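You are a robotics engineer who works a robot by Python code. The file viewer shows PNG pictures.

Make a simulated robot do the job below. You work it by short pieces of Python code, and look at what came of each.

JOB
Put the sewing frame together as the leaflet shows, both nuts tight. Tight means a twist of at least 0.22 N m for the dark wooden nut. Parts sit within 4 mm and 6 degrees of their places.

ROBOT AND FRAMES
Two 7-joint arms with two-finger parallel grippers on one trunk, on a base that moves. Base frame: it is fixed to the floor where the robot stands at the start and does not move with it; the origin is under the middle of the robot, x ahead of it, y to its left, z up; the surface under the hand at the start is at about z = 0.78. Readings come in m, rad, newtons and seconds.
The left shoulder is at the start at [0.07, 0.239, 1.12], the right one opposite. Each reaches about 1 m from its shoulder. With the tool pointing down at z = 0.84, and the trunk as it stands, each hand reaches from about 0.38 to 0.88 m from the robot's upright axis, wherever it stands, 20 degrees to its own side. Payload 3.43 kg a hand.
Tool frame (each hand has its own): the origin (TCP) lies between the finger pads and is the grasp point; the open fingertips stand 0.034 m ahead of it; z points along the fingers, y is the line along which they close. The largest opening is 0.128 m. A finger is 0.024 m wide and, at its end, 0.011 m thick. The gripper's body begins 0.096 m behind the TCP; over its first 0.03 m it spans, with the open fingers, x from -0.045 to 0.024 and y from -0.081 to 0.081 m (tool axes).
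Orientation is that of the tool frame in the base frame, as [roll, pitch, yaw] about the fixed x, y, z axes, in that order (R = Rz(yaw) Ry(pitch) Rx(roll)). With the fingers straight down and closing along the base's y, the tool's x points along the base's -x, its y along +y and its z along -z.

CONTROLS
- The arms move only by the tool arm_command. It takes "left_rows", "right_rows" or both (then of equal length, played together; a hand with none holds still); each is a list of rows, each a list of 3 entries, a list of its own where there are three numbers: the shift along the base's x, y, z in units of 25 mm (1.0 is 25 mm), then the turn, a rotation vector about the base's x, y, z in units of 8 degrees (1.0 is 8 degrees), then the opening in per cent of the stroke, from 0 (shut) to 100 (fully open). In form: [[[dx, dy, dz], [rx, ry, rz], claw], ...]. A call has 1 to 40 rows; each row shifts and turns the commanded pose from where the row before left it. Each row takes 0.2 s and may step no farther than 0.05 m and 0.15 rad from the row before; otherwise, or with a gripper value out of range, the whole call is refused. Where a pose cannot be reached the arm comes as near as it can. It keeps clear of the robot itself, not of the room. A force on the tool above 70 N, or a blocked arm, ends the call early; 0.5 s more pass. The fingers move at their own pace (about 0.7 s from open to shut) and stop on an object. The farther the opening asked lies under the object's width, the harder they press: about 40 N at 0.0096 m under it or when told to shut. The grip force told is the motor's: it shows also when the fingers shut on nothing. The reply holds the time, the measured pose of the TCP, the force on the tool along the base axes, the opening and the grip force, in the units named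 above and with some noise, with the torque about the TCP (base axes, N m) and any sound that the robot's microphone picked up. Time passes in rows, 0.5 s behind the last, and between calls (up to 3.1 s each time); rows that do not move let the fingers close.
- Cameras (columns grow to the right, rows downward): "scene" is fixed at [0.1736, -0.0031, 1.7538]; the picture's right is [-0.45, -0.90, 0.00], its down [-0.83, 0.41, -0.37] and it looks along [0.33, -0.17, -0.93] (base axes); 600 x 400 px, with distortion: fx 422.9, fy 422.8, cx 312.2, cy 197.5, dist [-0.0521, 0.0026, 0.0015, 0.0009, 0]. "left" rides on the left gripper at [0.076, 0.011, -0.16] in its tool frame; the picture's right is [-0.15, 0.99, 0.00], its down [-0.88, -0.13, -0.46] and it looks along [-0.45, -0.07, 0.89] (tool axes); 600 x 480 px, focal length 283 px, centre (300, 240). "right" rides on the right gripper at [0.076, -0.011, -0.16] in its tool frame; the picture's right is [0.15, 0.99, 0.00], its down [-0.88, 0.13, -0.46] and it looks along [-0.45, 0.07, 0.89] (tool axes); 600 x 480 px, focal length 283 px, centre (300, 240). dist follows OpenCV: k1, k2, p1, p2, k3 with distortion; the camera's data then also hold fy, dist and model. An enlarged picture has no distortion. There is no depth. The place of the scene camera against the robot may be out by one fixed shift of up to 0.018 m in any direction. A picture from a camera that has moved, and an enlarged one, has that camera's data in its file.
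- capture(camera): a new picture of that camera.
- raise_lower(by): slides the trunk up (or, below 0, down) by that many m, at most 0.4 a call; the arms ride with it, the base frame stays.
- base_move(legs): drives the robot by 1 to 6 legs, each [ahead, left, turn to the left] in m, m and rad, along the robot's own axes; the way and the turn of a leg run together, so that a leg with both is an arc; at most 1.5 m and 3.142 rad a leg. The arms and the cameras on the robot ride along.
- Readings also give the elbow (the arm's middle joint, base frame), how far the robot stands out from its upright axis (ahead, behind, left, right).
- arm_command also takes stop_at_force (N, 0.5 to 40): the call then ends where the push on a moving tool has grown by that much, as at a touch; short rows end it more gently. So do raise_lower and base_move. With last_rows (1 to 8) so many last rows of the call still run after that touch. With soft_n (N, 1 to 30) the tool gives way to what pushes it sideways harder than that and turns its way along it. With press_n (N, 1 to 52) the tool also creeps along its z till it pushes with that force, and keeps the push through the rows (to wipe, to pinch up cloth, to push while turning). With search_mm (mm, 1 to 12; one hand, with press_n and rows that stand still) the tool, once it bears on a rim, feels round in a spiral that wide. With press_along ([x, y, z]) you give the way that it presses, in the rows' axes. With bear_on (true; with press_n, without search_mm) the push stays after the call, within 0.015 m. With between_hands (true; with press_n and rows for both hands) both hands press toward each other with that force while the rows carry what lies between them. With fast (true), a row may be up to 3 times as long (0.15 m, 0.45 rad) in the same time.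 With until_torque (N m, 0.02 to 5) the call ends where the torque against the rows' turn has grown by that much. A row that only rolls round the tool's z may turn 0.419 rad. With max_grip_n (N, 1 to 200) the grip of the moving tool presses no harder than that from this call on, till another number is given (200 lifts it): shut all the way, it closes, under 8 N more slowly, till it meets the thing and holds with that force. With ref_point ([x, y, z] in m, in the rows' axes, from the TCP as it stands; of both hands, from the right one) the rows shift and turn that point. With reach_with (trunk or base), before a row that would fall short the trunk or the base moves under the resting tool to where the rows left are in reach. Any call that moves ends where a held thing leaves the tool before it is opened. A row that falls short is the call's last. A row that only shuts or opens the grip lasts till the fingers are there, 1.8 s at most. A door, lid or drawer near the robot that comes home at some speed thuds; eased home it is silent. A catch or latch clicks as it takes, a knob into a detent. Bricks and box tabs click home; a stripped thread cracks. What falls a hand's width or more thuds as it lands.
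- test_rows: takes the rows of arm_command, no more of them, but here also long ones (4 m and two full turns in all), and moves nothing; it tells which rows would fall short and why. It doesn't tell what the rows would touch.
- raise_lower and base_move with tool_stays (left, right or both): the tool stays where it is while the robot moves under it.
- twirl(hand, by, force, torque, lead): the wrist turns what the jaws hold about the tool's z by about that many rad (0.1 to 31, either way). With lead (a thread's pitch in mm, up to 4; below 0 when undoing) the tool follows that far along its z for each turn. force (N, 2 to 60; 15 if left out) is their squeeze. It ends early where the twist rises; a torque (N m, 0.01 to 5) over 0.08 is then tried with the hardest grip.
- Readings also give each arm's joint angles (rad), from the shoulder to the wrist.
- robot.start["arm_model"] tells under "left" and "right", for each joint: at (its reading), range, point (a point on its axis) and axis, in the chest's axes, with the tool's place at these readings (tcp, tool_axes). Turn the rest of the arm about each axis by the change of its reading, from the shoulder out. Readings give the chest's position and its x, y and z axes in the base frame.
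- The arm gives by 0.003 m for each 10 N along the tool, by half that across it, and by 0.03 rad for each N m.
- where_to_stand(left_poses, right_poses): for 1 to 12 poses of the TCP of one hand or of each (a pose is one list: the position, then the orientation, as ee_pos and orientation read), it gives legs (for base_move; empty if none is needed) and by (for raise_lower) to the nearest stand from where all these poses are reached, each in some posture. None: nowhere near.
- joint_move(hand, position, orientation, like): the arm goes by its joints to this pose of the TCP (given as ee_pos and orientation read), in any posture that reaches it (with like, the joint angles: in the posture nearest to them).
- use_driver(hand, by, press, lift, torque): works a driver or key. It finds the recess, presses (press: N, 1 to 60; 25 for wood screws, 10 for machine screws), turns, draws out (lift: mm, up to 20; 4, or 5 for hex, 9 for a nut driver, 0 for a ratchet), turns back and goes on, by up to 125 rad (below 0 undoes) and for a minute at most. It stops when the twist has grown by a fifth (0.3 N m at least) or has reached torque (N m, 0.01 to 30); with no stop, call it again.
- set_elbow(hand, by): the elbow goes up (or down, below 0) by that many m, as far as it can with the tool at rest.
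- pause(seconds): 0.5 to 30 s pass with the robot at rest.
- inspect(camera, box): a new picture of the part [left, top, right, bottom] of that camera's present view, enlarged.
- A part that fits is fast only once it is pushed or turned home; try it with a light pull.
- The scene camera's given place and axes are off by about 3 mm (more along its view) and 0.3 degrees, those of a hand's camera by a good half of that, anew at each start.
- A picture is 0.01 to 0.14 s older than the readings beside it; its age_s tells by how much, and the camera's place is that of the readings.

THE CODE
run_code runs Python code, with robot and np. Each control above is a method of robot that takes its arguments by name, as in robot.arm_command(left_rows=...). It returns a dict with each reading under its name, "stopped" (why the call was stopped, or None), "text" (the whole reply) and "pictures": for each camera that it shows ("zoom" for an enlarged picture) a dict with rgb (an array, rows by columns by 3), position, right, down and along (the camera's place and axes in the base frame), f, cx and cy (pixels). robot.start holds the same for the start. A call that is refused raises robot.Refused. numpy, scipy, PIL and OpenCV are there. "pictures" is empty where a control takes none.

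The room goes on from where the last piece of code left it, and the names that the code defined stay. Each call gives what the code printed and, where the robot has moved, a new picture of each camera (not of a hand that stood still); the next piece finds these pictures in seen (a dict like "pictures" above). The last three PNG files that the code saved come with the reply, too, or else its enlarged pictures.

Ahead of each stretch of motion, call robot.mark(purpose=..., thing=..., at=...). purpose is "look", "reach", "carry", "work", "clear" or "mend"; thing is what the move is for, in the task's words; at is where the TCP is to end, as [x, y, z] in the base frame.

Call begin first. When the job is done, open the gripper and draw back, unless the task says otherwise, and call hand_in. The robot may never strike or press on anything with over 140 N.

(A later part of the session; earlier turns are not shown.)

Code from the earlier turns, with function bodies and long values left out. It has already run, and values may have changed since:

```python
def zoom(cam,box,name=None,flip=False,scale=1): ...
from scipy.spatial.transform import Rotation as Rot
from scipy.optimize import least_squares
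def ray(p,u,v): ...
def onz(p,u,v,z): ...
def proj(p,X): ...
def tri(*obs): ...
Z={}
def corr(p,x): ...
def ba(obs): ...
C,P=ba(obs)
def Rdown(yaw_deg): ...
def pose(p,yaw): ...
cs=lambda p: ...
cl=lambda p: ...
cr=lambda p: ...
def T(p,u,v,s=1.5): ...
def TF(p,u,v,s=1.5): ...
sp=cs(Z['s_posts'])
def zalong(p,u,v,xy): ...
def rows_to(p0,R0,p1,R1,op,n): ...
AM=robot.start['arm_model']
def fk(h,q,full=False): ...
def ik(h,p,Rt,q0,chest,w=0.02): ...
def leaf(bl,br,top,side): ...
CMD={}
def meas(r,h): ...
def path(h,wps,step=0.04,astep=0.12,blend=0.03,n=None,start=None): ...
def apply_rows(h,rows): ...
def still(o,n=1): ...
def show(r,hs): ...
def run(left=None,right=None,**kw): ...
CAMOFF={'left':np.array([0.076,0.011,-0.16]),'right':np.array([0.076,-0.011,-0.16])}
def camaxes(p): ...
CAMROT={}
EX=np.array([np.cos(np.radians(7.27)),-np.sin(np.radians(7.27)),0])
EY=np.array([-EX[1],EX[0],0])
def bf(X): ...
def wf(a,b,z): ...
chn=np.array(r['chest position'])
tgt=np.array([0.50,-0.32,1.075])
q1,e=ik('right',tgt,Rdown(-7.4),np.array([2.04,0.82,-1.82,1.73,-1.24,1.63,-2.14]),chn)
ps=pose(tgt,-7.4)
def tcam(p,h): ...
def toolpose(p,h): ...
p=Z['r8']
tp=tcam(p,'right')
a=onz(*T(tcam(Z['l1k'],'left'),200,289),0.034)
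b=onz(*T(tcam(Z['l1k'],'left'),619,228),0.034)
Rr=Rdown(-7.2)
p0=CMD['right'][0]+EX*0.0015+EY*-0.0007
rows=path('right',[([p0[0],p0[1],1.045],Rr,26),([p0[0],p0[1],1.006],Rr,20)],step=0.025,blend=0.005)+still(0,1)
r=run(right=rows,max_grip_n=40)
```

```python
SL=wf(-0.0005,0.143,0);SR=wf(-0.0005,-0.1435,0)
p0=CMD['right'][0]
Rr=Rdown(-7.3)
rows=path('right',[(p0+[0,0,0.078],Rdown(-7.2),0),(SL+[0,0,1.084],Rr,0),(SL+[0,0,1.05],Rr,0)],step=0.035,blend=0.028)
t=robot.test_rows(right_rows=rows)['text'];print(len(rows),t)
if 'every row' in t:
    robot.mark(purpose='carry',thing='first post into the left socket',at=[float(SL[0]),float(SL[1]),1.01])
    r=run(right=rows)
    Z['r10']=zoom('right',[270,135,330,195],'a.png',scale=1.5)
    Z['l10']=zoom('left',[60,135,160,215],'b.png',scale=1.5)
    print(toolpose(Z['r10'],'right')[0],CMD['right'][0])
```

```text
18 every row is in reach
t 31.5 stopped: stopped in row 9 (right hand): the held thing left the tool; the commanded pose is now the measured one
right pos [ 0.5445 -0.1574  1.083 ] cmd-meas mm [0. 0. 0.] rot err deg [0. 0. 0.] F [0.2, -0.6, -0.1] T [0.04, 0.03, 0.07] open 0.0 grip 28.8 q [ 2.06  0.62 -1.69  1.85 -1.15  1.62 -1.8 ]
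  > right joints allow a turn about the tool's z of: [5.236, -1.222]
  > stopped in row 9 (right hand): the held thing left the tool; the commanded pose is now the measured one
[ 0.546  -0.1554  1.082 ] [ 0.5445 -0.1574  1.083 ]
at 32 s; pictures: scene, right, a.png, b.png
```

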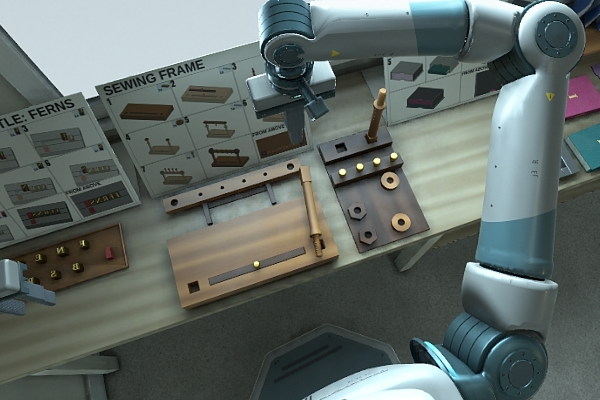

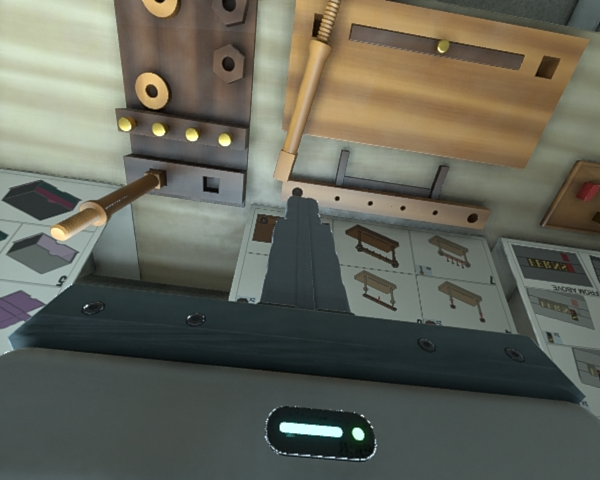

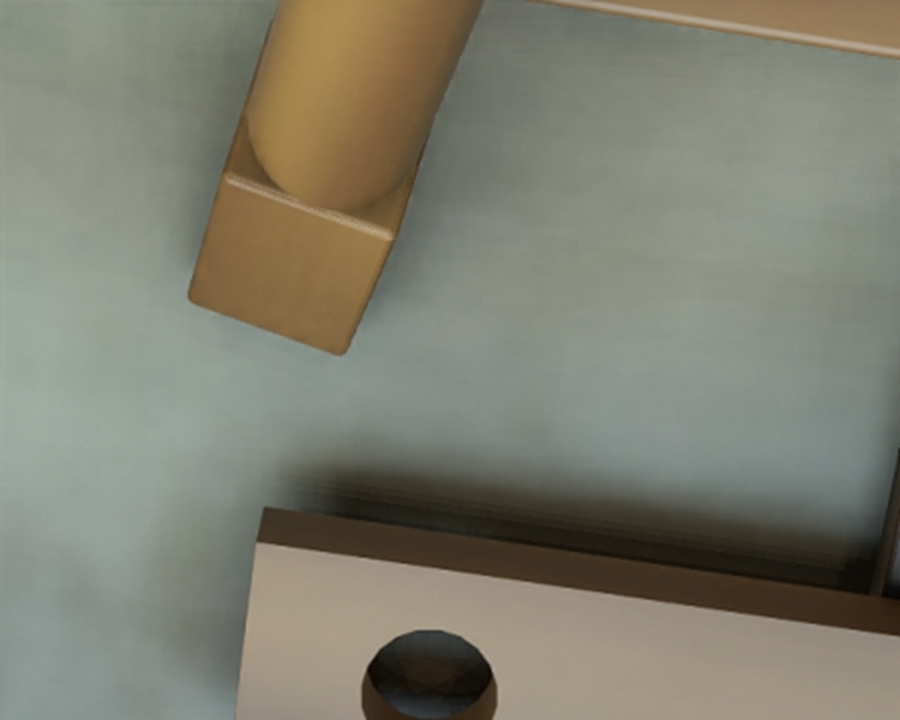

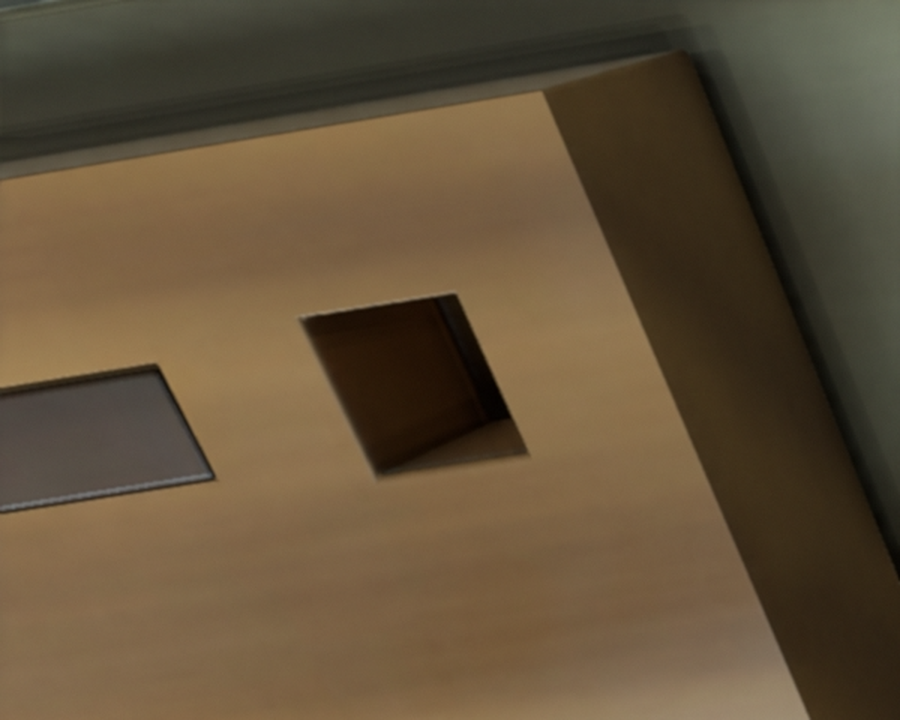

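```python
print(r['text'])
Z['s11']=zoom('scene',[250,150,400,275],'a.png',scale=1.5)
Z['r11']=zoom('right',[200,0,420,215],'b.png',scale=1.5)
Z['l11']=zoom('left',[0,130,200,345],'c.png',scale=1.5)
```

```text
time_s: 31.5
left_ee_pos: [0.4802, 0.3903, 1.0194]
left_orientation: [3.139, 0.004, 3.013]
left_force: [-0.1, -0.4, -0.6]
left_torque: [0.04, 0.02, 0.01]
left_opening: 0.0449
left_grasp_force: 0.2
left_joint angles: [1.789, 1.199, -1.443, 2.075, -1.342, 1.813, -2.361]
left_elbow: [0.2515, 0.6277, 1.1676]
right_ee_pos: [0.5445, -0.1574, 1.083]
right_orientation: [-3.136, -0.004, 3.015]
right_force: [0.2, -0.6, -0.1]
right_torque: [0.04, 0.03, 0.07]
right_opening: 0.0
right_grasp_force: 28.8
right_joint angles: [2.056, 0.616, -1.693, 1.85, -1.15, 1.623, -1.796]
right_elbow: [0.4002, -0.4586, 1.2922]
right joints allow a turn about the tool's z of: [5.236, -1.222]
trunk travel left (down, up): [-0.603, 0.337]
robot x, y, heading: [-0.0011, 0.0003, -0.003]
stands out: [0.596, 0.299, 0.702, 0.533]
chest position: [0.0037, -0.0016, 1.1236]
chest axes: [[1.0, 0.0, -0.0037], [0.0, 1.0, 0.0008], [0.0037, -0.0008, 1.0]]
stopped in row 9 (right hand): the held thing left the tool; the commanded pose is now the measured one
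at 32 s; pictures: a.png, b.png, c.png
```

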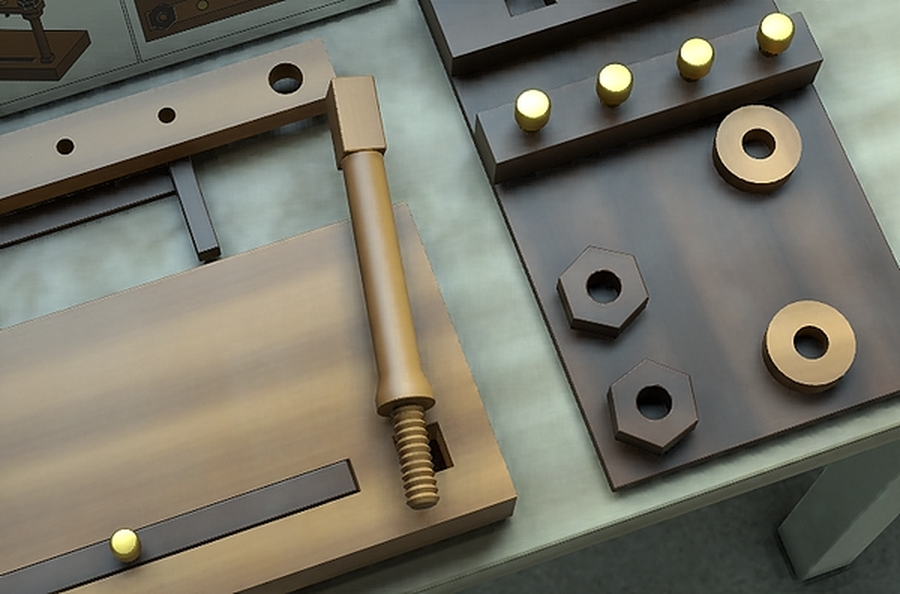

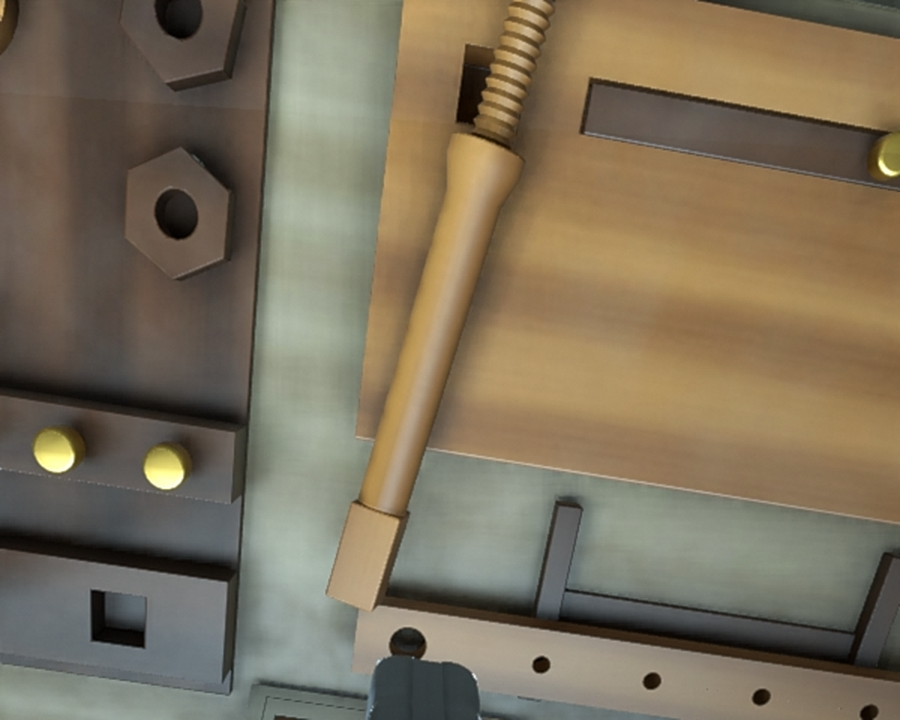

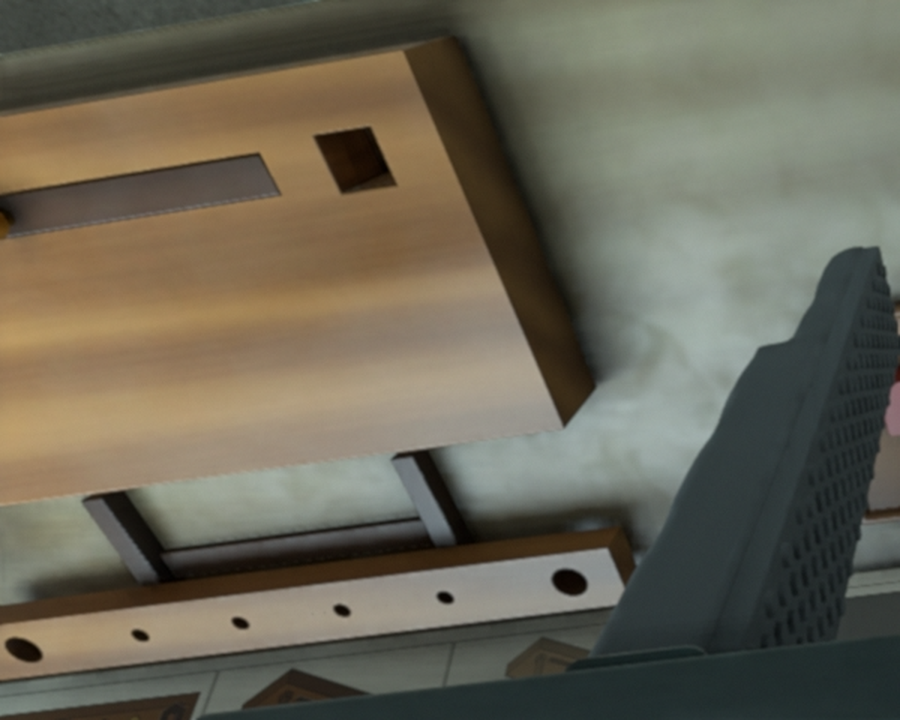

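```python
Z['s11a']=zoom('scene',[285,160,333,192],'a.png',scale=1.5)
Z['r11a']=zoom('right',[260,140,320,188],'b.png',scale=1.5)
Z['s11b']=zoom('scene',[290,225,344,261],'c.png',scale=1.5)
```

```text
at 32 s; pictures: a.png, b.png, c.png
```

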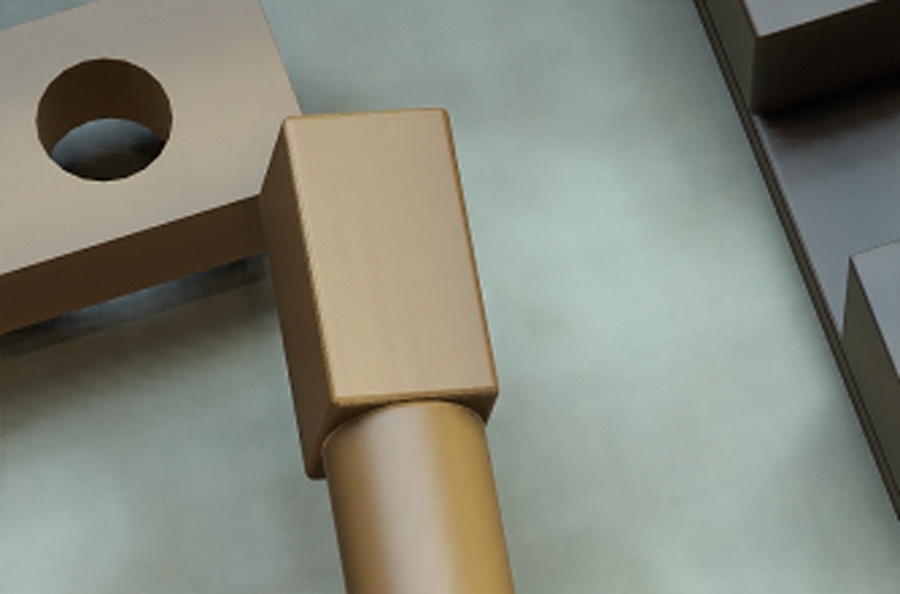

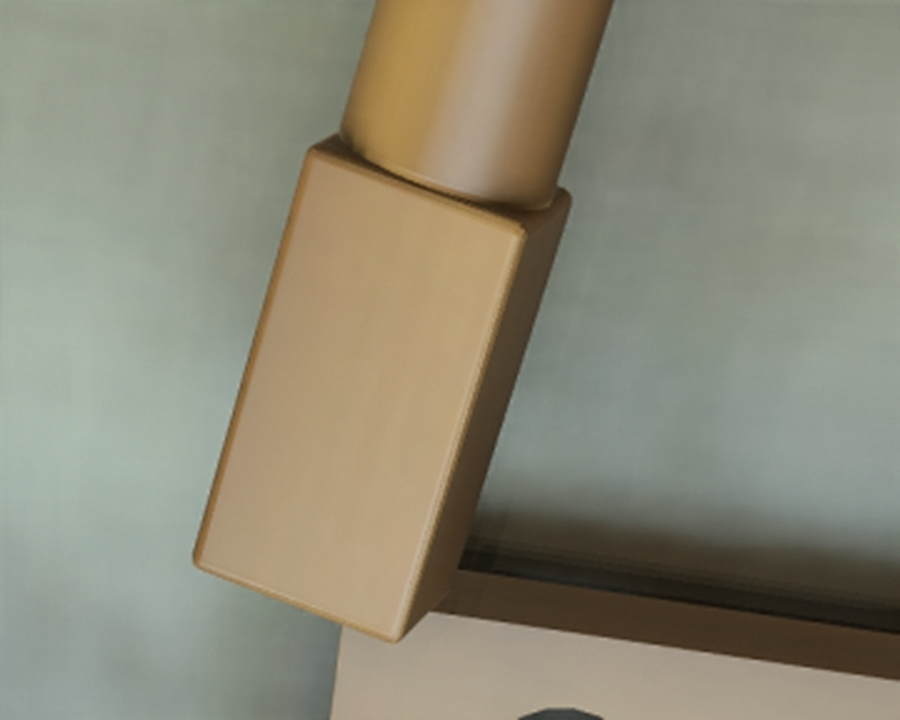

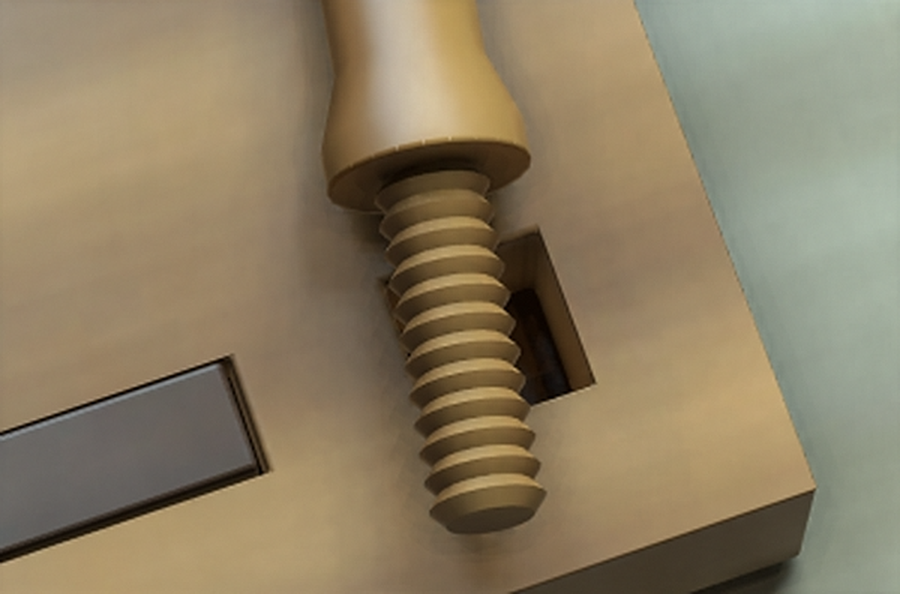

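```python
sa=cs(Z['s11a']);ra=Z['r11a'];sb=cs(Z['s11b'])
# post frame: origin foot bottom centre, z along post to its top
def fitpost():
    def f(x):
        Rm=Rot.from_rotvec(x[3:6]);w,l,Lc,Lt=x[6:10];h=w/2
        K={'A':[h,h,0],'B':[h,-h,0],'C':[h,-h,l],'D':[h,h,l],'E':[-h,h,l],'F':[-h,h,0],'col':[0,0,Lc],'tip':[0,0,Lt]}
        rc=dict(ra);rc['position']=np.array(ra['position'])+x[10:13]
        rc2=dict(Z['r11']);rc2['position']=rc['position']
        res=[]
        for p,d in ((sa,{'A':(284,117),'B':(447,108),'C':(498,393),'D':(331,402),'E':(308,480),'F':(259,197)}),(rc,{'A':(400,644),'B':(190,563),'C':(308,148),'D':(528,228),'E':(573,194)}),(sb,{'col':(430,176),'tip':(488,518)}),(rc2,{'col':(487,150)})):
            for k,uv in d.items(): res+=list((proj(p,x[:3]+Rm.apply(K[k]))[0]*1.5-uv)/3)
        for X,uv in ((wf(-0.0083,-0.1095,0.828),(590,76)),(wf(0.0083,-0.1095,0.828),(582,134)),(wf(0.122,-0.178,0.828),(357,437))):
            res+=list((proj(rc2,X)[0]*1.5-uv)/2)
        res+=list(x[10:13]/0.0015)
        return np.array(res)
    R0=Rot.from_matrix(np.array([[0,0.2,-0.98],[0,0.98,0.2],[1,0,0]]))
    s=least_squares(f,np.r_[0.585,-0.175,0.837,R0.as_rotvec(),0.02,0.036,0.17,0.22,0,0,0],x_scale=0.001)
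    return s
s=fitpost();print(s.x,np.round(s.fun,1))
PF=s.x[:3];PR=Rot.from_rotvec(s.x[3:6]);print(PR.as_matrix());print('tip',PF+PR.apply([0,0,s.x[9]]),'collar',PF+PR.apply([0,0,s.x[8]]))
print('pitch',np.linalg.norm(onz(*T(sb,492,183),0.842)-onz(*T(sb,547,493),0.843))/10)
print('bar hole now',onz(*T(sa,105,120),0.8207),P['barRhole'])
```

```text
[ 0.5758 -0.1833  0.8377 -0.0925 -1.5608 -0.3714  0.0213  0.0403  0.1695  0.2173 -0.0011 -0.0008  0.0015] [-0.4  0.7 -0.1  0.   0.3 -0.5  0.6  0.7 -0.1 -0.5  0.   0.2 -0.3  0.  -0.3  0.4  0.3 -0.8  0.3  0.2 -0.2  0.7 -0.5 -0.2  0.6 -0.1  0.9 -0.4  0.8  0.4 -0.5
 -0.5 -0.9 -1.1 -0.8 -0.5  1. ]
[[-0.0328  0.2889 -0.9568]
 [-0.173   0.9412  0.2901]
 [ 0.9844  0.175   0.0191]]
tip [ 0.3679 -0.1202  0.8419] collar [ 0.4137 -0.1341  0.841 ]
pitch 0.004330520618174927
bar hole now [ 0.602  -0.1597  0.8207] [ 0.6023 -0.1597  0.8207]
at 32 s; pictures: none, as the robot has not moved
```

```python
zp=PR.apply([0,0,1]);yp=np.cross(zp,[0,0,1.0]);yp/=np.linalg.norm(yp);up=np.cross(yp,zp)
print(up,yp,zp)
chn=np.array(r['chest position'])
def grasp(th,flip,s_along=0.105):
    t=np.radians(th);zt=-np.cos(t)*up-np.sin(t)*zp;yt=yp*(-1 if flip else 1);xt=np.cross(yt,zt)
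    Rg=Rot.from_matrix(np.stack([xt,yt,zt],1))
    c=PF+zp*s_along
    low=0.034*np.cos(t)+0.012*np.sin(t)   # lowest fingertip corner under TCP
    d=(low-0.009)/np.cos(t)
    return c-zt*d,Rg
def margin(h,q):
    rg=np.array(AM[h]['range']);return np.minimum(q-rg[:,0],rg[:,1]-q).min()
def follow(h,q,poses,n=5):
    out=[];m=9;emax=0
    for (a,Ra),(b,Rb_) in zip(poses[:-1],poses[1:]):
        rv=(Rb_*Ra.inv()).as_rotvec();k=max(2,int(max(np.linalg.norm(rv)/0.35,np.linalg.norm(b-a)/0.12))+1)
        for t in np.arange(1,k+1)/k:
            q,e=ik(h,a+(b-a)*t,Rot.from_rotvec(rv*t)*Ra,q,chn);m=min(m,margin(h,q));emax=max(emax,e)
        out.append(q)
    return out,m,emax
res=[]
for h in ('right','left'):
  for th in (20,35,50):
    for flip in (0,1):
        g,Rg=grasp(th,flip)
        qs,m,e=follow(h,np.array(r[h+'_joint angles']),[tuple(CMD[h][:2]),(g+[0,0,0.08],Rg),(g,Rg),(g+[0,0,0.1],Rg)])
        wr=fk(h,qs[1],True)[2]+chn
        print(h,th,flip,'pick',round(m,2),round(e,3),np.round(qs[1],2),'wrist',np.round(wr[5],2),'elbow',np.round(wr[3],2))
        if e>0.01: continue
        for sn,Sx in (('R',SR),('L',SL)):
            for k in range(4):
                Rp=Rot.from_euler('z',np.radians(-7.27+90*k));Rt=Rp*PR.inv()*Rg
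                rel=PR.inv().apply(g-PF)
                pt=Sx+[0,0,0.85]+Rp.apply(rel)
                q2,m2,e2=follow(h,qs[-1],[(g+[0,0,0.1],Rg),(pt,Rt),(pt-[0,0,0.05],Rt)])
                if e2<0.01:
                    wr=fk(h,q2[-1],True)[2]+chn
                    print('     ',sn,k,'margin',round(m2,2),'turn',round(np.degrees((Rt*Rg.inv()).magnitude())),'z_tool',np.round(Rt.apply([0,0,1]),2),np.round(q2[-1],2),'wrist',np.round(wr[5],2),'elbow',np.round(wr[3],2))
```

```text
[ 0.0183 -0.0056  0.9998] [ 0.2902  0.957  -0.    ] [-0.9568  0.2901  0.0191]
right 20 0 pick 0.09 0.0 [ 1.75  0.58 -1.91  2.42 -1.93  1.47 -0.98] wrist [ 0.39 -0.13  1.09] elbow [ 0.44 -0.45  1.18]
      R 0 margin 0.09 turn 91 z_tool [-0.94 -0.05 -0.34] [ 1.56  0.43 -1.92  1.54 -0.52  1.89 -2.1 ] wrist [ 0.64 -0.12  1.  ] elbow [ 0.47 -0.39  1.11]
      R 1 margin 0.02 turn 131 z_tool [ 0.05 -0.94 -0.34] [ 1.85 -0.22 -2.2   1.95 -1.08  1.97 -2.79] wrist [0.38 0.12 1.  ] elbow [ 0.47 -0.12  1.22]
      R 3 margin 0.16 turn 109 z_tool [-0.05  0.94 -0.34] [ 0.56  1.22 -0.8   2.28 -0.91  0.78 -1.13] wrist [ 0.41 -0.38  1.  ] elbow [ 0.18 -0.63  0.99]
      L 0 margin 0.0 turn 91 z_tool [-0.94 -0.05 -0.34] [ 1.55 -0.31 -2.12  0.71 -0.2   2.01 -2.19] wrist [0.68 0.16 1.  ] elbow [ 0.47 -0.08  1.1 ]
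      L 3 margin 0.22 turn 109 z_tool [-0.05  0.94 -0.34] [ 0.87  0.48 -1.12  2.18 -1.85  0.76 -0.21] wrist [ 0.44 -0.1   1.  ] elbow [ 0.38 -0.41  0.88]
right 20 1 pick 0.0 1.621 [ 2.36 -0.26 -2.57  2.51 -2.25  0.76 -3.  ] wrist [ 0.32 -0.06  1.07] elbow [ 0.38 -0.11  1.4 ]
right 35 0 pick 0.0 0.145 [ 1.8   0.41 -2.08  2.51 -2.16  1.61 -0.68] wrist [ 0.34 -0.1   1.06] elbow [ 0.47 -0.38  1.2 ]
right 35 1 pick 0.0 0.822 [ 2.3  -0.33 -2.57  2.51 -2.21  0.99 -3.  ] wrist [ 0.3  -0.05  1.04] elbow [ 0.39 -0.08  1.37]
right 50 0 pick 0.0 0.449 [ 1.8   0.14 -2.28  2.51 -2.28  1.8  -0.35] wrist [ 0.3  -0.07  1.01] elbow [ 0.49 -0.27  1.2 ]
right 50 1 pick 0.0 0.658 [ 2.12 -0.33 -2.57  2.51 -2.18  1.36 -3.  ] wrist [ 0.29 -0.05  1.  ] elbow [ 0.42 -0.08  1.31]
left 20 0 pick 0.25 0.0 [ 1.72 -0.06 -1.8   1.94 -1.85  1.35 -1.37] wrist [ 0.39 -0.13  1.09] elbow [0.49 0.18 1.18]
      R 0 margin 0.2 turn 91 z_tool [-0.94 -0.05 -0.34] [ 1.43 -0.08 -1.73  1.1  -0.47  1.81 -1.87] wrist [ 0.64 -0.12  1.  ] elbow [0.49 0.17 1.06]
      R 1 margin 0.1 turn 131 z_tool [ 0.05 -0.94 -0.34] [ 0.64  0.43 -0.94  2.37 -2.09  0.97 -0.05] wrist [0.38 0.12 1.  ] elbow [0.32 0.4  0.82]
      L 0 margin 0.04 turn 91 z_tool [-0.94 -0.05 -0.34] [ 1.56  0.46 -1.93  1.42 -0.51  1.94 -2.14] wrist [0.68 0.16 1.  ] elbow [0.47 0.4  1.11]
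      L 1 margin 0.24 turn 131 z_tool [ 0.05 -0.94 -0.34] [ 0.54  1.23 -0.76  2.23 -0.91  0.75 -1.11] wrist [0.42 0.4  1.  ] elbow [0.18 0.64 0.99]
      L 3 margin 0.0 turn 109 z_tool [-0.05  0.94 -0.34] [ 1.86 -0.16 -2.25  1.85 -1.1   1.99 -2.89] wrist [ 0.44 -0.1   1.  ] elbow [0.48 0.15 1.23]
left 20 1 pick 0.25 0.0 [ 1.7  -0.06 -1.79  1.94 -1.86  1.37  1.76] wrist [ 0.39 -0.13  1.09] elbow [0.49 0.18 1.17]
      R 0 margin 0.21 turn 91 z_tool [-0.94 -0.05 -0.34] [ 1.46 -0.08 -1.77  1.1  -0.44  1.79  1.24] wrist [ 0.64 -0.12  1.  ] elbow [0.49 0.17 1.07]
      R 1 margin 0.01 turn 131 z_tool [ 0.05 -0.94 -0.34] [ 0.36  0.15 -0.57  2.37 -2.06  1.39  2.84] wrist [0.38 0.12 1.  ] elbow [0.25 0.28 0.73]
      L 0 margin 0.07 turn 91 z_tool [-0.94 -0.05 -0.34] [ 1.61  0.44 -2.02  1.42 -0.47  1.91  0.95] wrist [0.68 0.16 1.  ] elbow [0.47 0.4  1.13]
      L 1 margin 0.24 turn 131 z_tool [ 0.05 -0.94 -0.34] [ 0.95  1.31 -1.26  2.23 -0.72  0.62  1.84] wrist [0.42 0.4  1.  ] elbow [0.19 0.65 1.05]
      L 3 margin 0.09 turn 109 z_tool [-0.05  0.94 -0.34] [ 1.91 -0.2  -2.31  1.85 -1.07  1.91  0.21] wrist [ 0.44 -0.1   1.  ] elbow [0.47 0.13 1.24]
left 35 0 pick 0.15 0.0 [ 1.72 -0.1  -1.88  2.11 -2.16  1.45 -1.11] wrist [ 0.33 -0.11  1.06] elbow [0.49 0.17 1.18]
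      R 0 margin 0.34 turn 91 z_tool [-0.82 -0.04 -0.57] [ 1.54 -0.04 -1.72  1.28 -0.62  1.65 -1.81] wrist [ 0.61 -0.12  1.06] elbow [0.5  0.19 1.11]
      R 1 margin 0.11 turn 131 z_tool [ 0.04 -0.82 -0.57] [ 1.04  0.45 -1.22  2.38 -2.09  1.05  0.29] wrist [0.38 0.09 1.06] elbow [0.42 0.4  0.93]
      L 0 margin 0.19 turn 91 z_tool [-0.82 -0.04 -0.57] [ 1.66  0.52 -1.89  1.58 -0.66  1.78 -2.08] wrist [0.65 0.16 1.06] elbow [0.46 0.43 1.15]
      L 1 margin 0.17 turn 131 z_tool [ 0.04 -0.82 -0.57] [ 0.9   1.24 -0.99  2.31 -1.2   0.86 -0.71] wrist [0.42 0.37 1.06] elbow [0.21 0.64 1.03]
      L 3 margin 0.06 turn 109 z_tool [-0.04  0.82 -0.57] [ 1.92 -0.02 -2.14  1.96 -1.15  1.85 -2.89] wrist [ 0.44 -0.07  1.06] elbow [0.48 0.2  1.26]
left 35 1 pick 0.11 0.0 [ 1.68 -0.09 -1.85  2.11 -2.18  1.49  2.  ] wrist [ 0.33 -0.11  1.06] elbow [0.49 0.17 1.16]
      R 0 margin 0.35 turn 91 z_tool [-0.82 -0.04 -0.57] [ 1.57 -0.04 -1.76  1.28 -0.58  1.63  1.3 ] wrist [ 0.61 -0.12  1.06] elbow [0.5  0.19 1.12]
      L 0 margin 0.22 turn 91 z_tool [-0.82 -0.04 -0.57] [ 1.7   0.5  -1.96  1.58 -0.63  1.75  1.02] wrist [0.65 0.16 1.06] elbow [0.46 0.42 1.16]
      L 1 margin 0.17 turn 131 z_tool [ 0.04 -0.82 -0.57] [ 1.26  1.28 -1.43  2.31 -1.11  0.72  2.34] wrist [0.42 0.37 1.06] elbow [0.22 0.64 1.08]
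      L 3 margin 0.24 turn 109 z_tool [-0.04  0.82 -0.57] [ 1.99 -0.07 -2.21  1.96 -1.12  1.76  0.2 ] wrist [ 0.44 -0.07  1.06] elbow [0.47 0.18 1.28]
left 50 0 pick 0.02 0.0 [ 1.71 -0.19 -2.01  2.22 -2.44  1.64 -0.88] wrist [ 0.28 -0.09  1.02] elbow [0.48 0.13 1.17]
      R 0 margin 0.34 turn 91 z_tool [-0.64 -0.03 -0.77] [ 1.64 -0.01 -1.71  1.46 -0.78  1.52 -1.7 ] wrist [ 0.57 -0.12  1.11] elbow [0.5  0.2  1.15]
      R 1 margin 0.19 turn 131 z_tool [ 0.03 -0.64 -0.77] [ 1.42  0.37 -1.46  2.33 -1.94  1.08  0.49] wrist [0.38 0.04 1.11] elbow [0.48 0.36 1.07]
      L 0 margin 0.25 turn 91 z_tool [-0.64 -0.03 -0.77] [ 1.73  0.58 -1.84  1.77 -0.82  1.64 -1.98] wrist [0.6  0.16 1.11] elbow [0.44 0.45 1.18]
      L 1 margin 0.09 turn 131 z_tool [ 0.03 -0.64 -0.77] [ 1.24  1.16 -1.21  2.36 -1.37  1.05 -0.4 ] wrist [0.42 0.32 1.11] elbow [0.26 0.62 1.07]
      L 3 margin 0.05 turn 109 z_tool [-0.03  0.64 -0.77] [ 1.95  0.15 -2.02  2.07 -1.22  1.74 -2.9 ] wrist [ 0.44 -0.02  1.11] elbow [0.47 0.27 1.27]
left 50 1 pick 0.0 0.075 [ 1.64 -0.16 -1.96  2.22 -2.48  1.7   2.19] wrist [ 0.28 -0.09  1.02] elbow [0.49 0.14 1.14]
at 32 s; pictures: none, as the robot has not moved
```

```python
g,Rg=grasp(35,0,0.105)
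Rp=Rot.from_euler('z',np.radians(-7.27));Rt=Rp*PR.inv()*Rg;rel=PR.inv().apply(g-PF)
pt=SR+[0,0,0.84]+Rp.apply(rel)
print(g,pt)
lrows=path('left',[(g+[0,0.12,0.12],Rot.from_rotvec((Rg*CMD['left'][1].inv()).as_rotvec()*0.8)*CMD['left'][1],35),(g+[0,0,0.075],Rg,35),(g+[0,0,0.035],Rg,35)],step=0.04,blend=0.035)
CMD['right'][2]=0
rrows=path('right',[([0.525,-0.37,1.085],Rdown(-7.3),28)],step=0.035)
ext=rows_to(g+[0,0,0.035],Rg,g,Rg,35,1)+rows_to(g,Rg,g+[0,0,0.06],Rg,0,1)+rows_to(g+[0,0,0.06],Rg,pt+[0,0,0.03],Rt,0,8)+rows_to(pt+[0,0,0.03],Rt,pt-[0,0,0.04],Rt,0,1)
n=len(lrows)+len(ext);print(len(lrows),len(rrows),n)
print(robot.test_rows(left_rows=lrows+ext,right_rows=rrows+still(28,n-len(rrows)))['text'])
def vcam(h,p,R):
    M=R.as_matrix()@CAMROT[h];return dict(position=np.array(p)+R.apply(CAMOFF[h]),right=M[:,0],down=M[:,1],along=M[:,2],f=282.7,cx=300,cy=240)
print(proj(vcam('right',[0.525,-0.37,1.085],Rdown(-7.3)),SR+[0,0,0.828]))
```

```text
[ 0.4586 -0.1477  0.8658] [ 0.419 -0.132  0.963]
16 8 27
every row is in reach
[[494.0371  49.6667]]
at 32 s; pictures: scene
```

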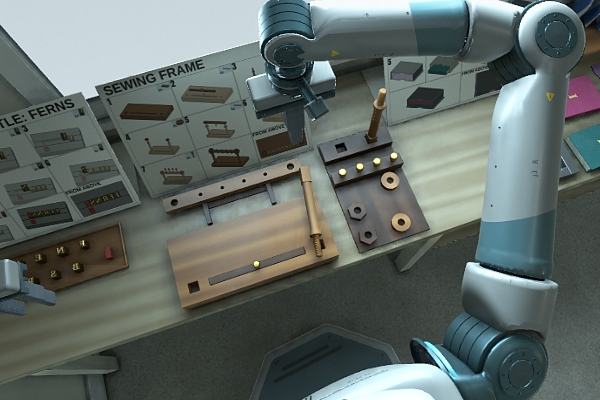

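```python
robot.mark(purpose='mend',thing='pick up the fallen post',at=[float(x) for x in g])
r=run(left=lrows,right=rrows)
Z['l12']=zoom('left',[200,120,400,330],'a.png',scale=1.5)
Z['r12']=zoom('right',[400,0,560,220],'b.png',scale=1.5)
print(toolpose(Z['l12'],'left')[0],CMD['left'][0])
```

```text
t 36.4 stopped: None
left pos [ 0.4573 -0.1485  0.9007] cmd-meas mm [1.3 0.8 0.1] rot err deg [0.1  0.23 0.03] F [0.0, 0.0, 0.5] T [0.0, -0.01, 0.01] open 0.0449 grip 0.1 q [ 1.65 -0.06 -1.71  2.14 -2.15  1.62 -1.21]
right pos [ 0.5254 -0.3687  1.0855] cmd-meas mm [-0.4 -1.3 -0.5] rot err deg [-0.04  0.41 -0.16] F [1.3, -0.2, -0.1] T [0.03, 0.01, 0.02] open 0.0358 grip 0.1 q [ 2.1   1.04 -1.72  1.88 -1.23  1.78 -2.16]
  > left joints allow a turn about the tool's z of: [2.094, -4.538]
  > right joints allow a turn about the tool's z of: [5.411, -0.873]
[ 0.4578 -0.1476  0.8993] [ 0.4586 -0.1477  0.9008]
at 36 s; pictures: scene, right, left, a.png, b.png
```

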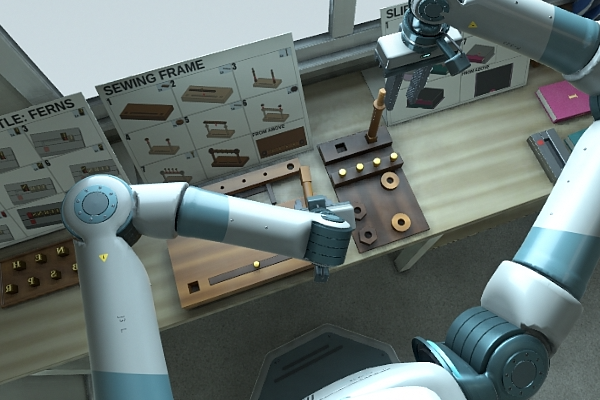

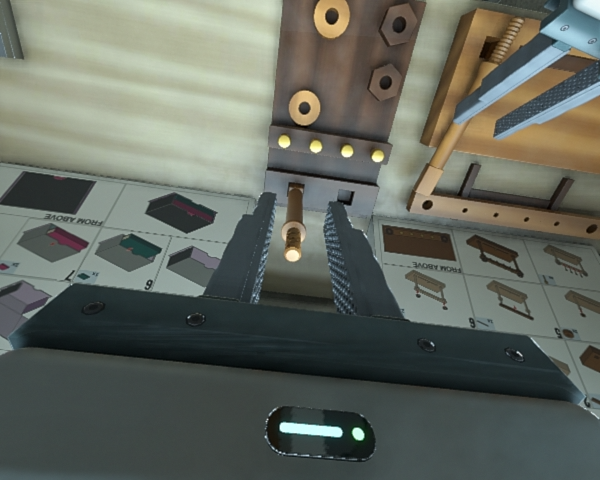

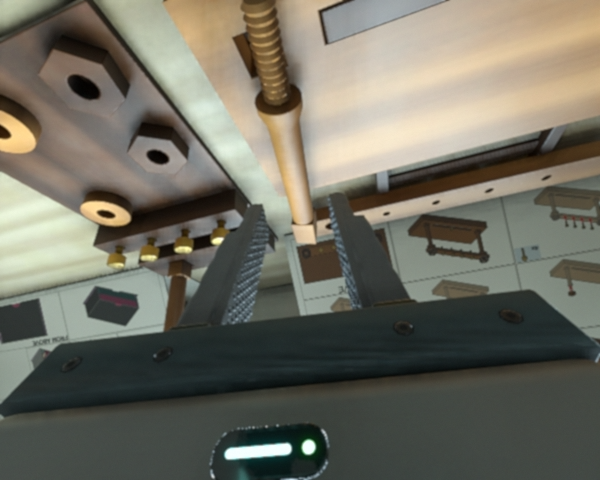

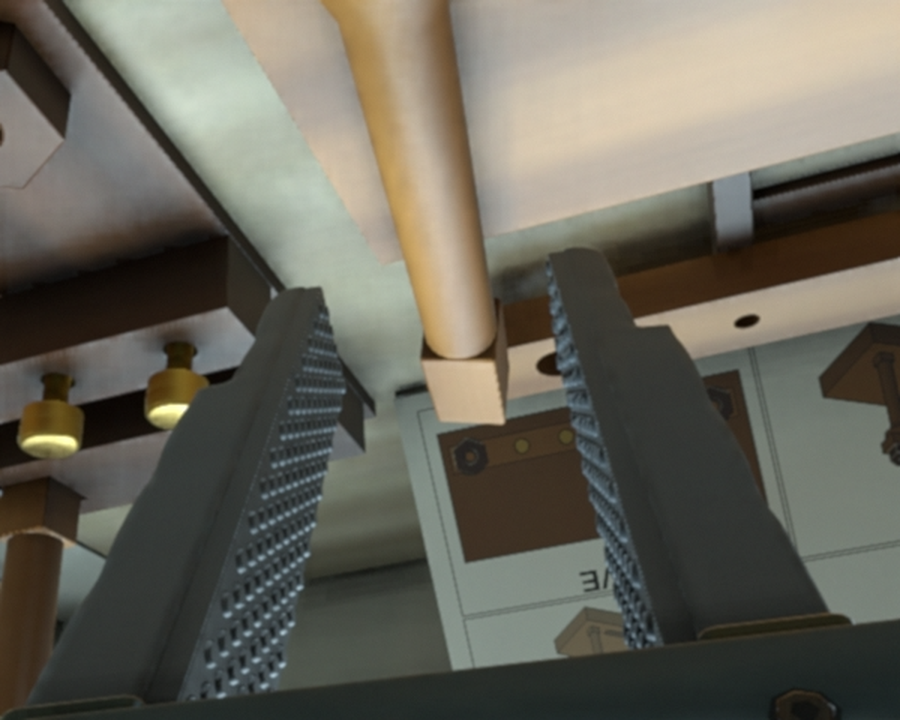

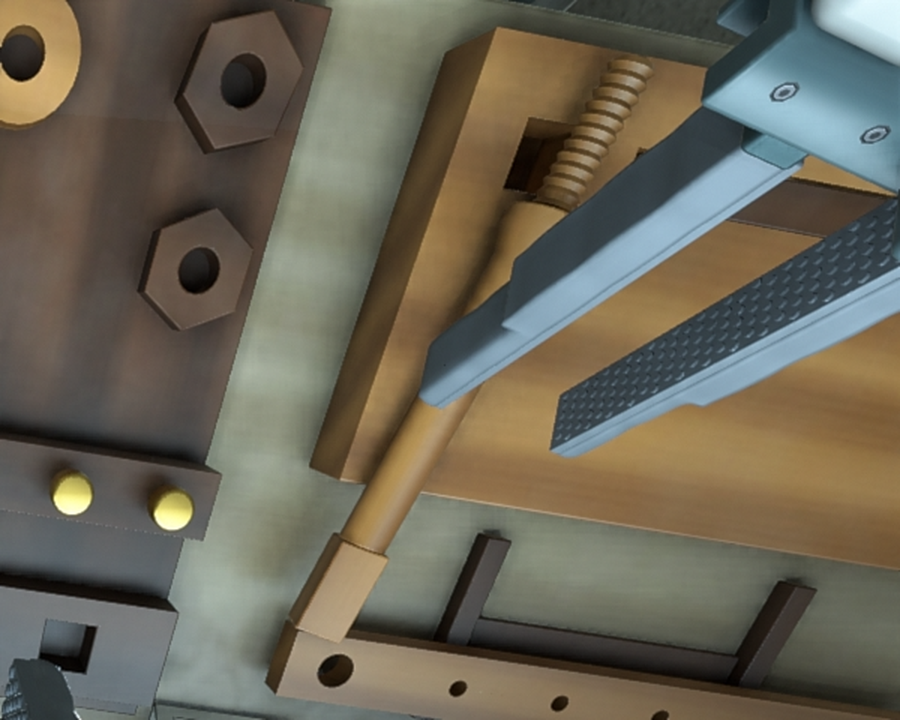

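```python
p=Z['l12'];tp_,Rm=toolpose(p,'left')
for u,v in [(399,40),(432,200),(460,340)]:
    X=onz(*T(p,u,v),0.8395);print(X,Rm.inv().apply(X-tp_),'along',(X-PF)@zp)
tp=tcam(p,'left');a=onz(*T(tp,321,288),0.034);b=onz(*T(tp,549,254),0.034);print('tips',a,b,(a+b)/2)
```

```text
[ 0.4306 -0.1411  0.8395] [ 0.0567 -0.0016  0.0339] along 0.1512111932064203
[ 0.474  -0.1543  0.8395] [ 0.0191 -0.0017  0.0593] along 0.10588506713548976
[ 0.5309 -0.1719  0.8395] [-0.0302 -0.0021  0.0927] along 0.04632675180292493
tips [ 0.0106 -0.0264  0.034 ] [0.0109 0.022  0.034 ] [ 0.0108 -0.0022  0.034 ]
at 36 s; pictures: none, as the robot has not moved
```

```python
g2=g+yp*0.0004+[0,0,-0.0003]
r=run(left=path('left',[(g2,Rg,26)],step=0.015)+still(0,1),max_grip_n=200)
Z['l13']=zoom('left',[200,120,400,330],'a.png',scale=1.5)
Z['r13']=zoom('right',[410,90,510,190],'b.png',scale=1.5)
```

```text
t 38.1 stopped: None
left pos [ 0.4567 -0.1472  0.8645] cmd-meas mm [ 2.  -0.1  1. ] rot err deg [-0.1   0.11  0.04] F [-0.6, 0.5, 0.6] T [0.01, 0.06, 0.02] open 0.0195 grip 40.8 q [ 1.6  -0.07 -1.77  2.13 -2.22  1.6  -1.19]
  > left joints allow a turn about the tool's z of: [2.269, -4.538]
at 38 s; pictures: scene, left, a.png, b.png
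```

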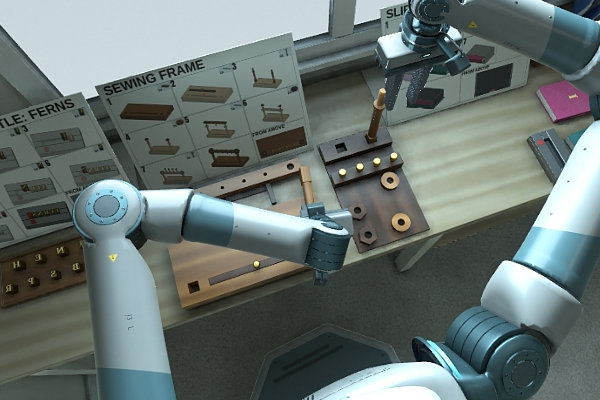

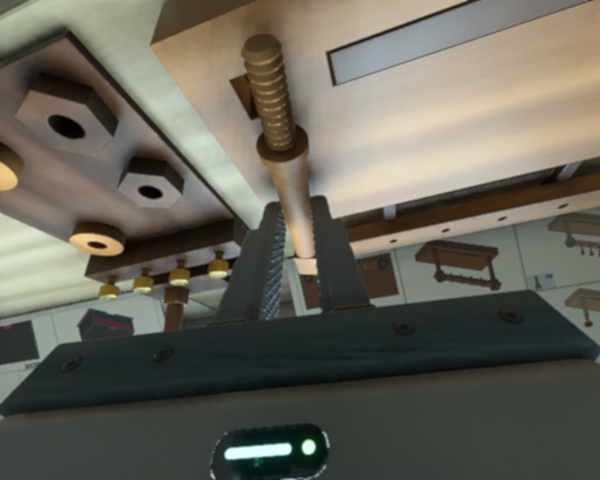

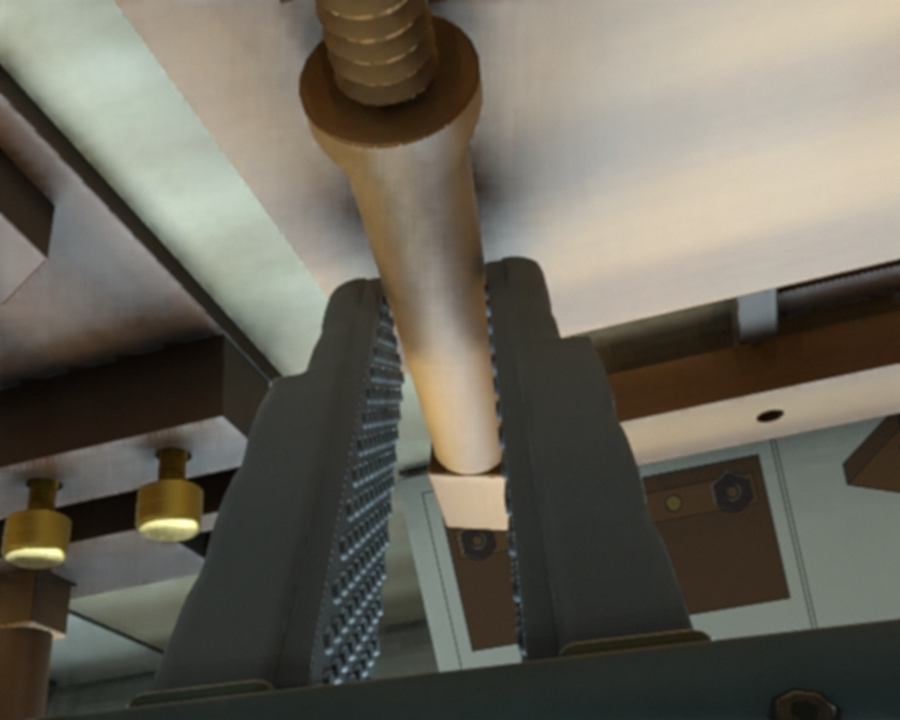

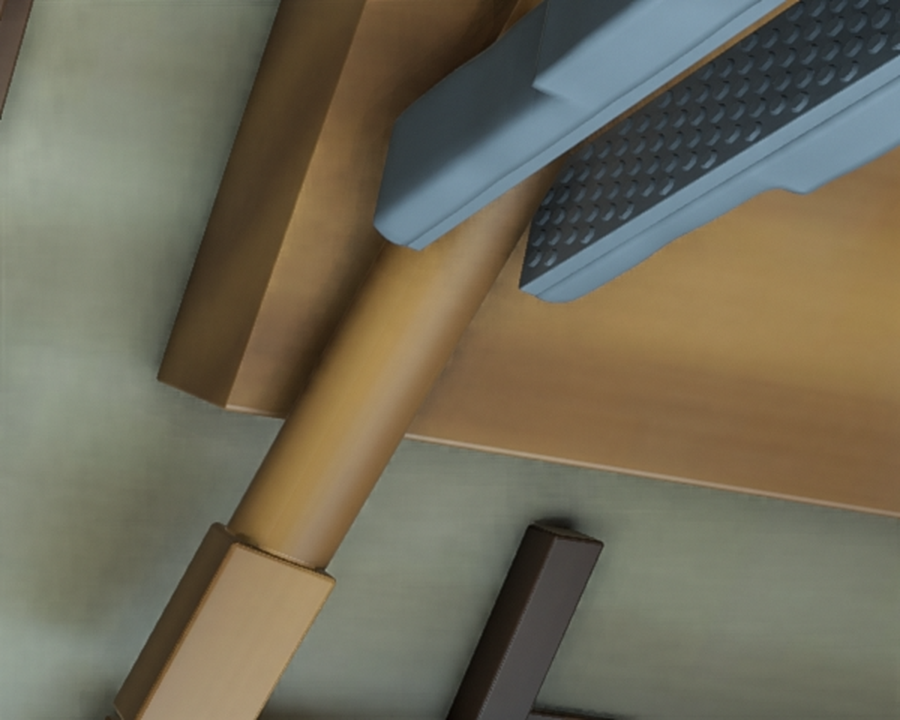

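```python
g2=CMD['left'][0];rel=PR.inv().apply(g2-PF)
c0=PF+zp*0.105;relc=PR.inv().apply(g2-c0)
rv=(Rp*PR.inv()).as_rotvec();c1=SR+[0,0,0.840+0.105]
wps=[(g2+[0,0,0.03],Rg,0)]
for t,z in [(0.15,0.905),(0.4,0.945),(0.7,0.967),(0.9,0.969),(1,0.962)]:
    Rk=Rot.from_rotvec(rv*t)*PR;c=c0+(c1-c0)*t;c[2]=z
    wps.append((c+Rk.apply(relc),Rk*PR.inv()*Rg,0))
    print(t,'foot z',round((c-Rk.apply([0,0,0.105]))[2],3))
wps.append((c1+Rp.apply(relc),Rt,0))
rows=path('left',wps,step=0.022,astep=0.10,blend=0.012)
t=robot.test_rows(left_rows=rows)['text'];print(len(rows),t)
if 'every row' in t:
    robot.mark(purpose='carry',thing='first post into the right socket',at=[float(x) for x in wps[-1][0]-[0,0,0.04]])
    r=run(left=rows)
    Z['s14']=zoom('scene',[290,205,356,260],'a.png',scale=1.5)
    Z['r14']=zoom('right',[465,15,545,79],'b.png',scale=1.5)
    Z['l14']=zoom('left',[260,225,340,289],'c.png',scale=1.5)
```

```text
0.15 foot z 0.879
0.4 foot z 0.883
0.7 foot z 0.873
0.9 foot z 0.865
1 foot z 0.857
19 every row is in reach
t 42.4 stopped: None
left pos [ 0.4187 -0.1312  0.9603] cmd-meas mm [ 0.  -0.4  2.7] rot err deg [-0.03  0.28  0.29] F [0.1, 0.1, -0.7] T [0.01, -0.01, -0.03] open 0.0195 grip 40.1 q [ 1.41 -0.03 -1.4   1.32 -0.81  1.81 -1.58]
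  > left joints allow a turn about the tool's z of: [1.571, -5.411]
at 42 s; pictures: scene, left, a.png, b.png, c.png
```

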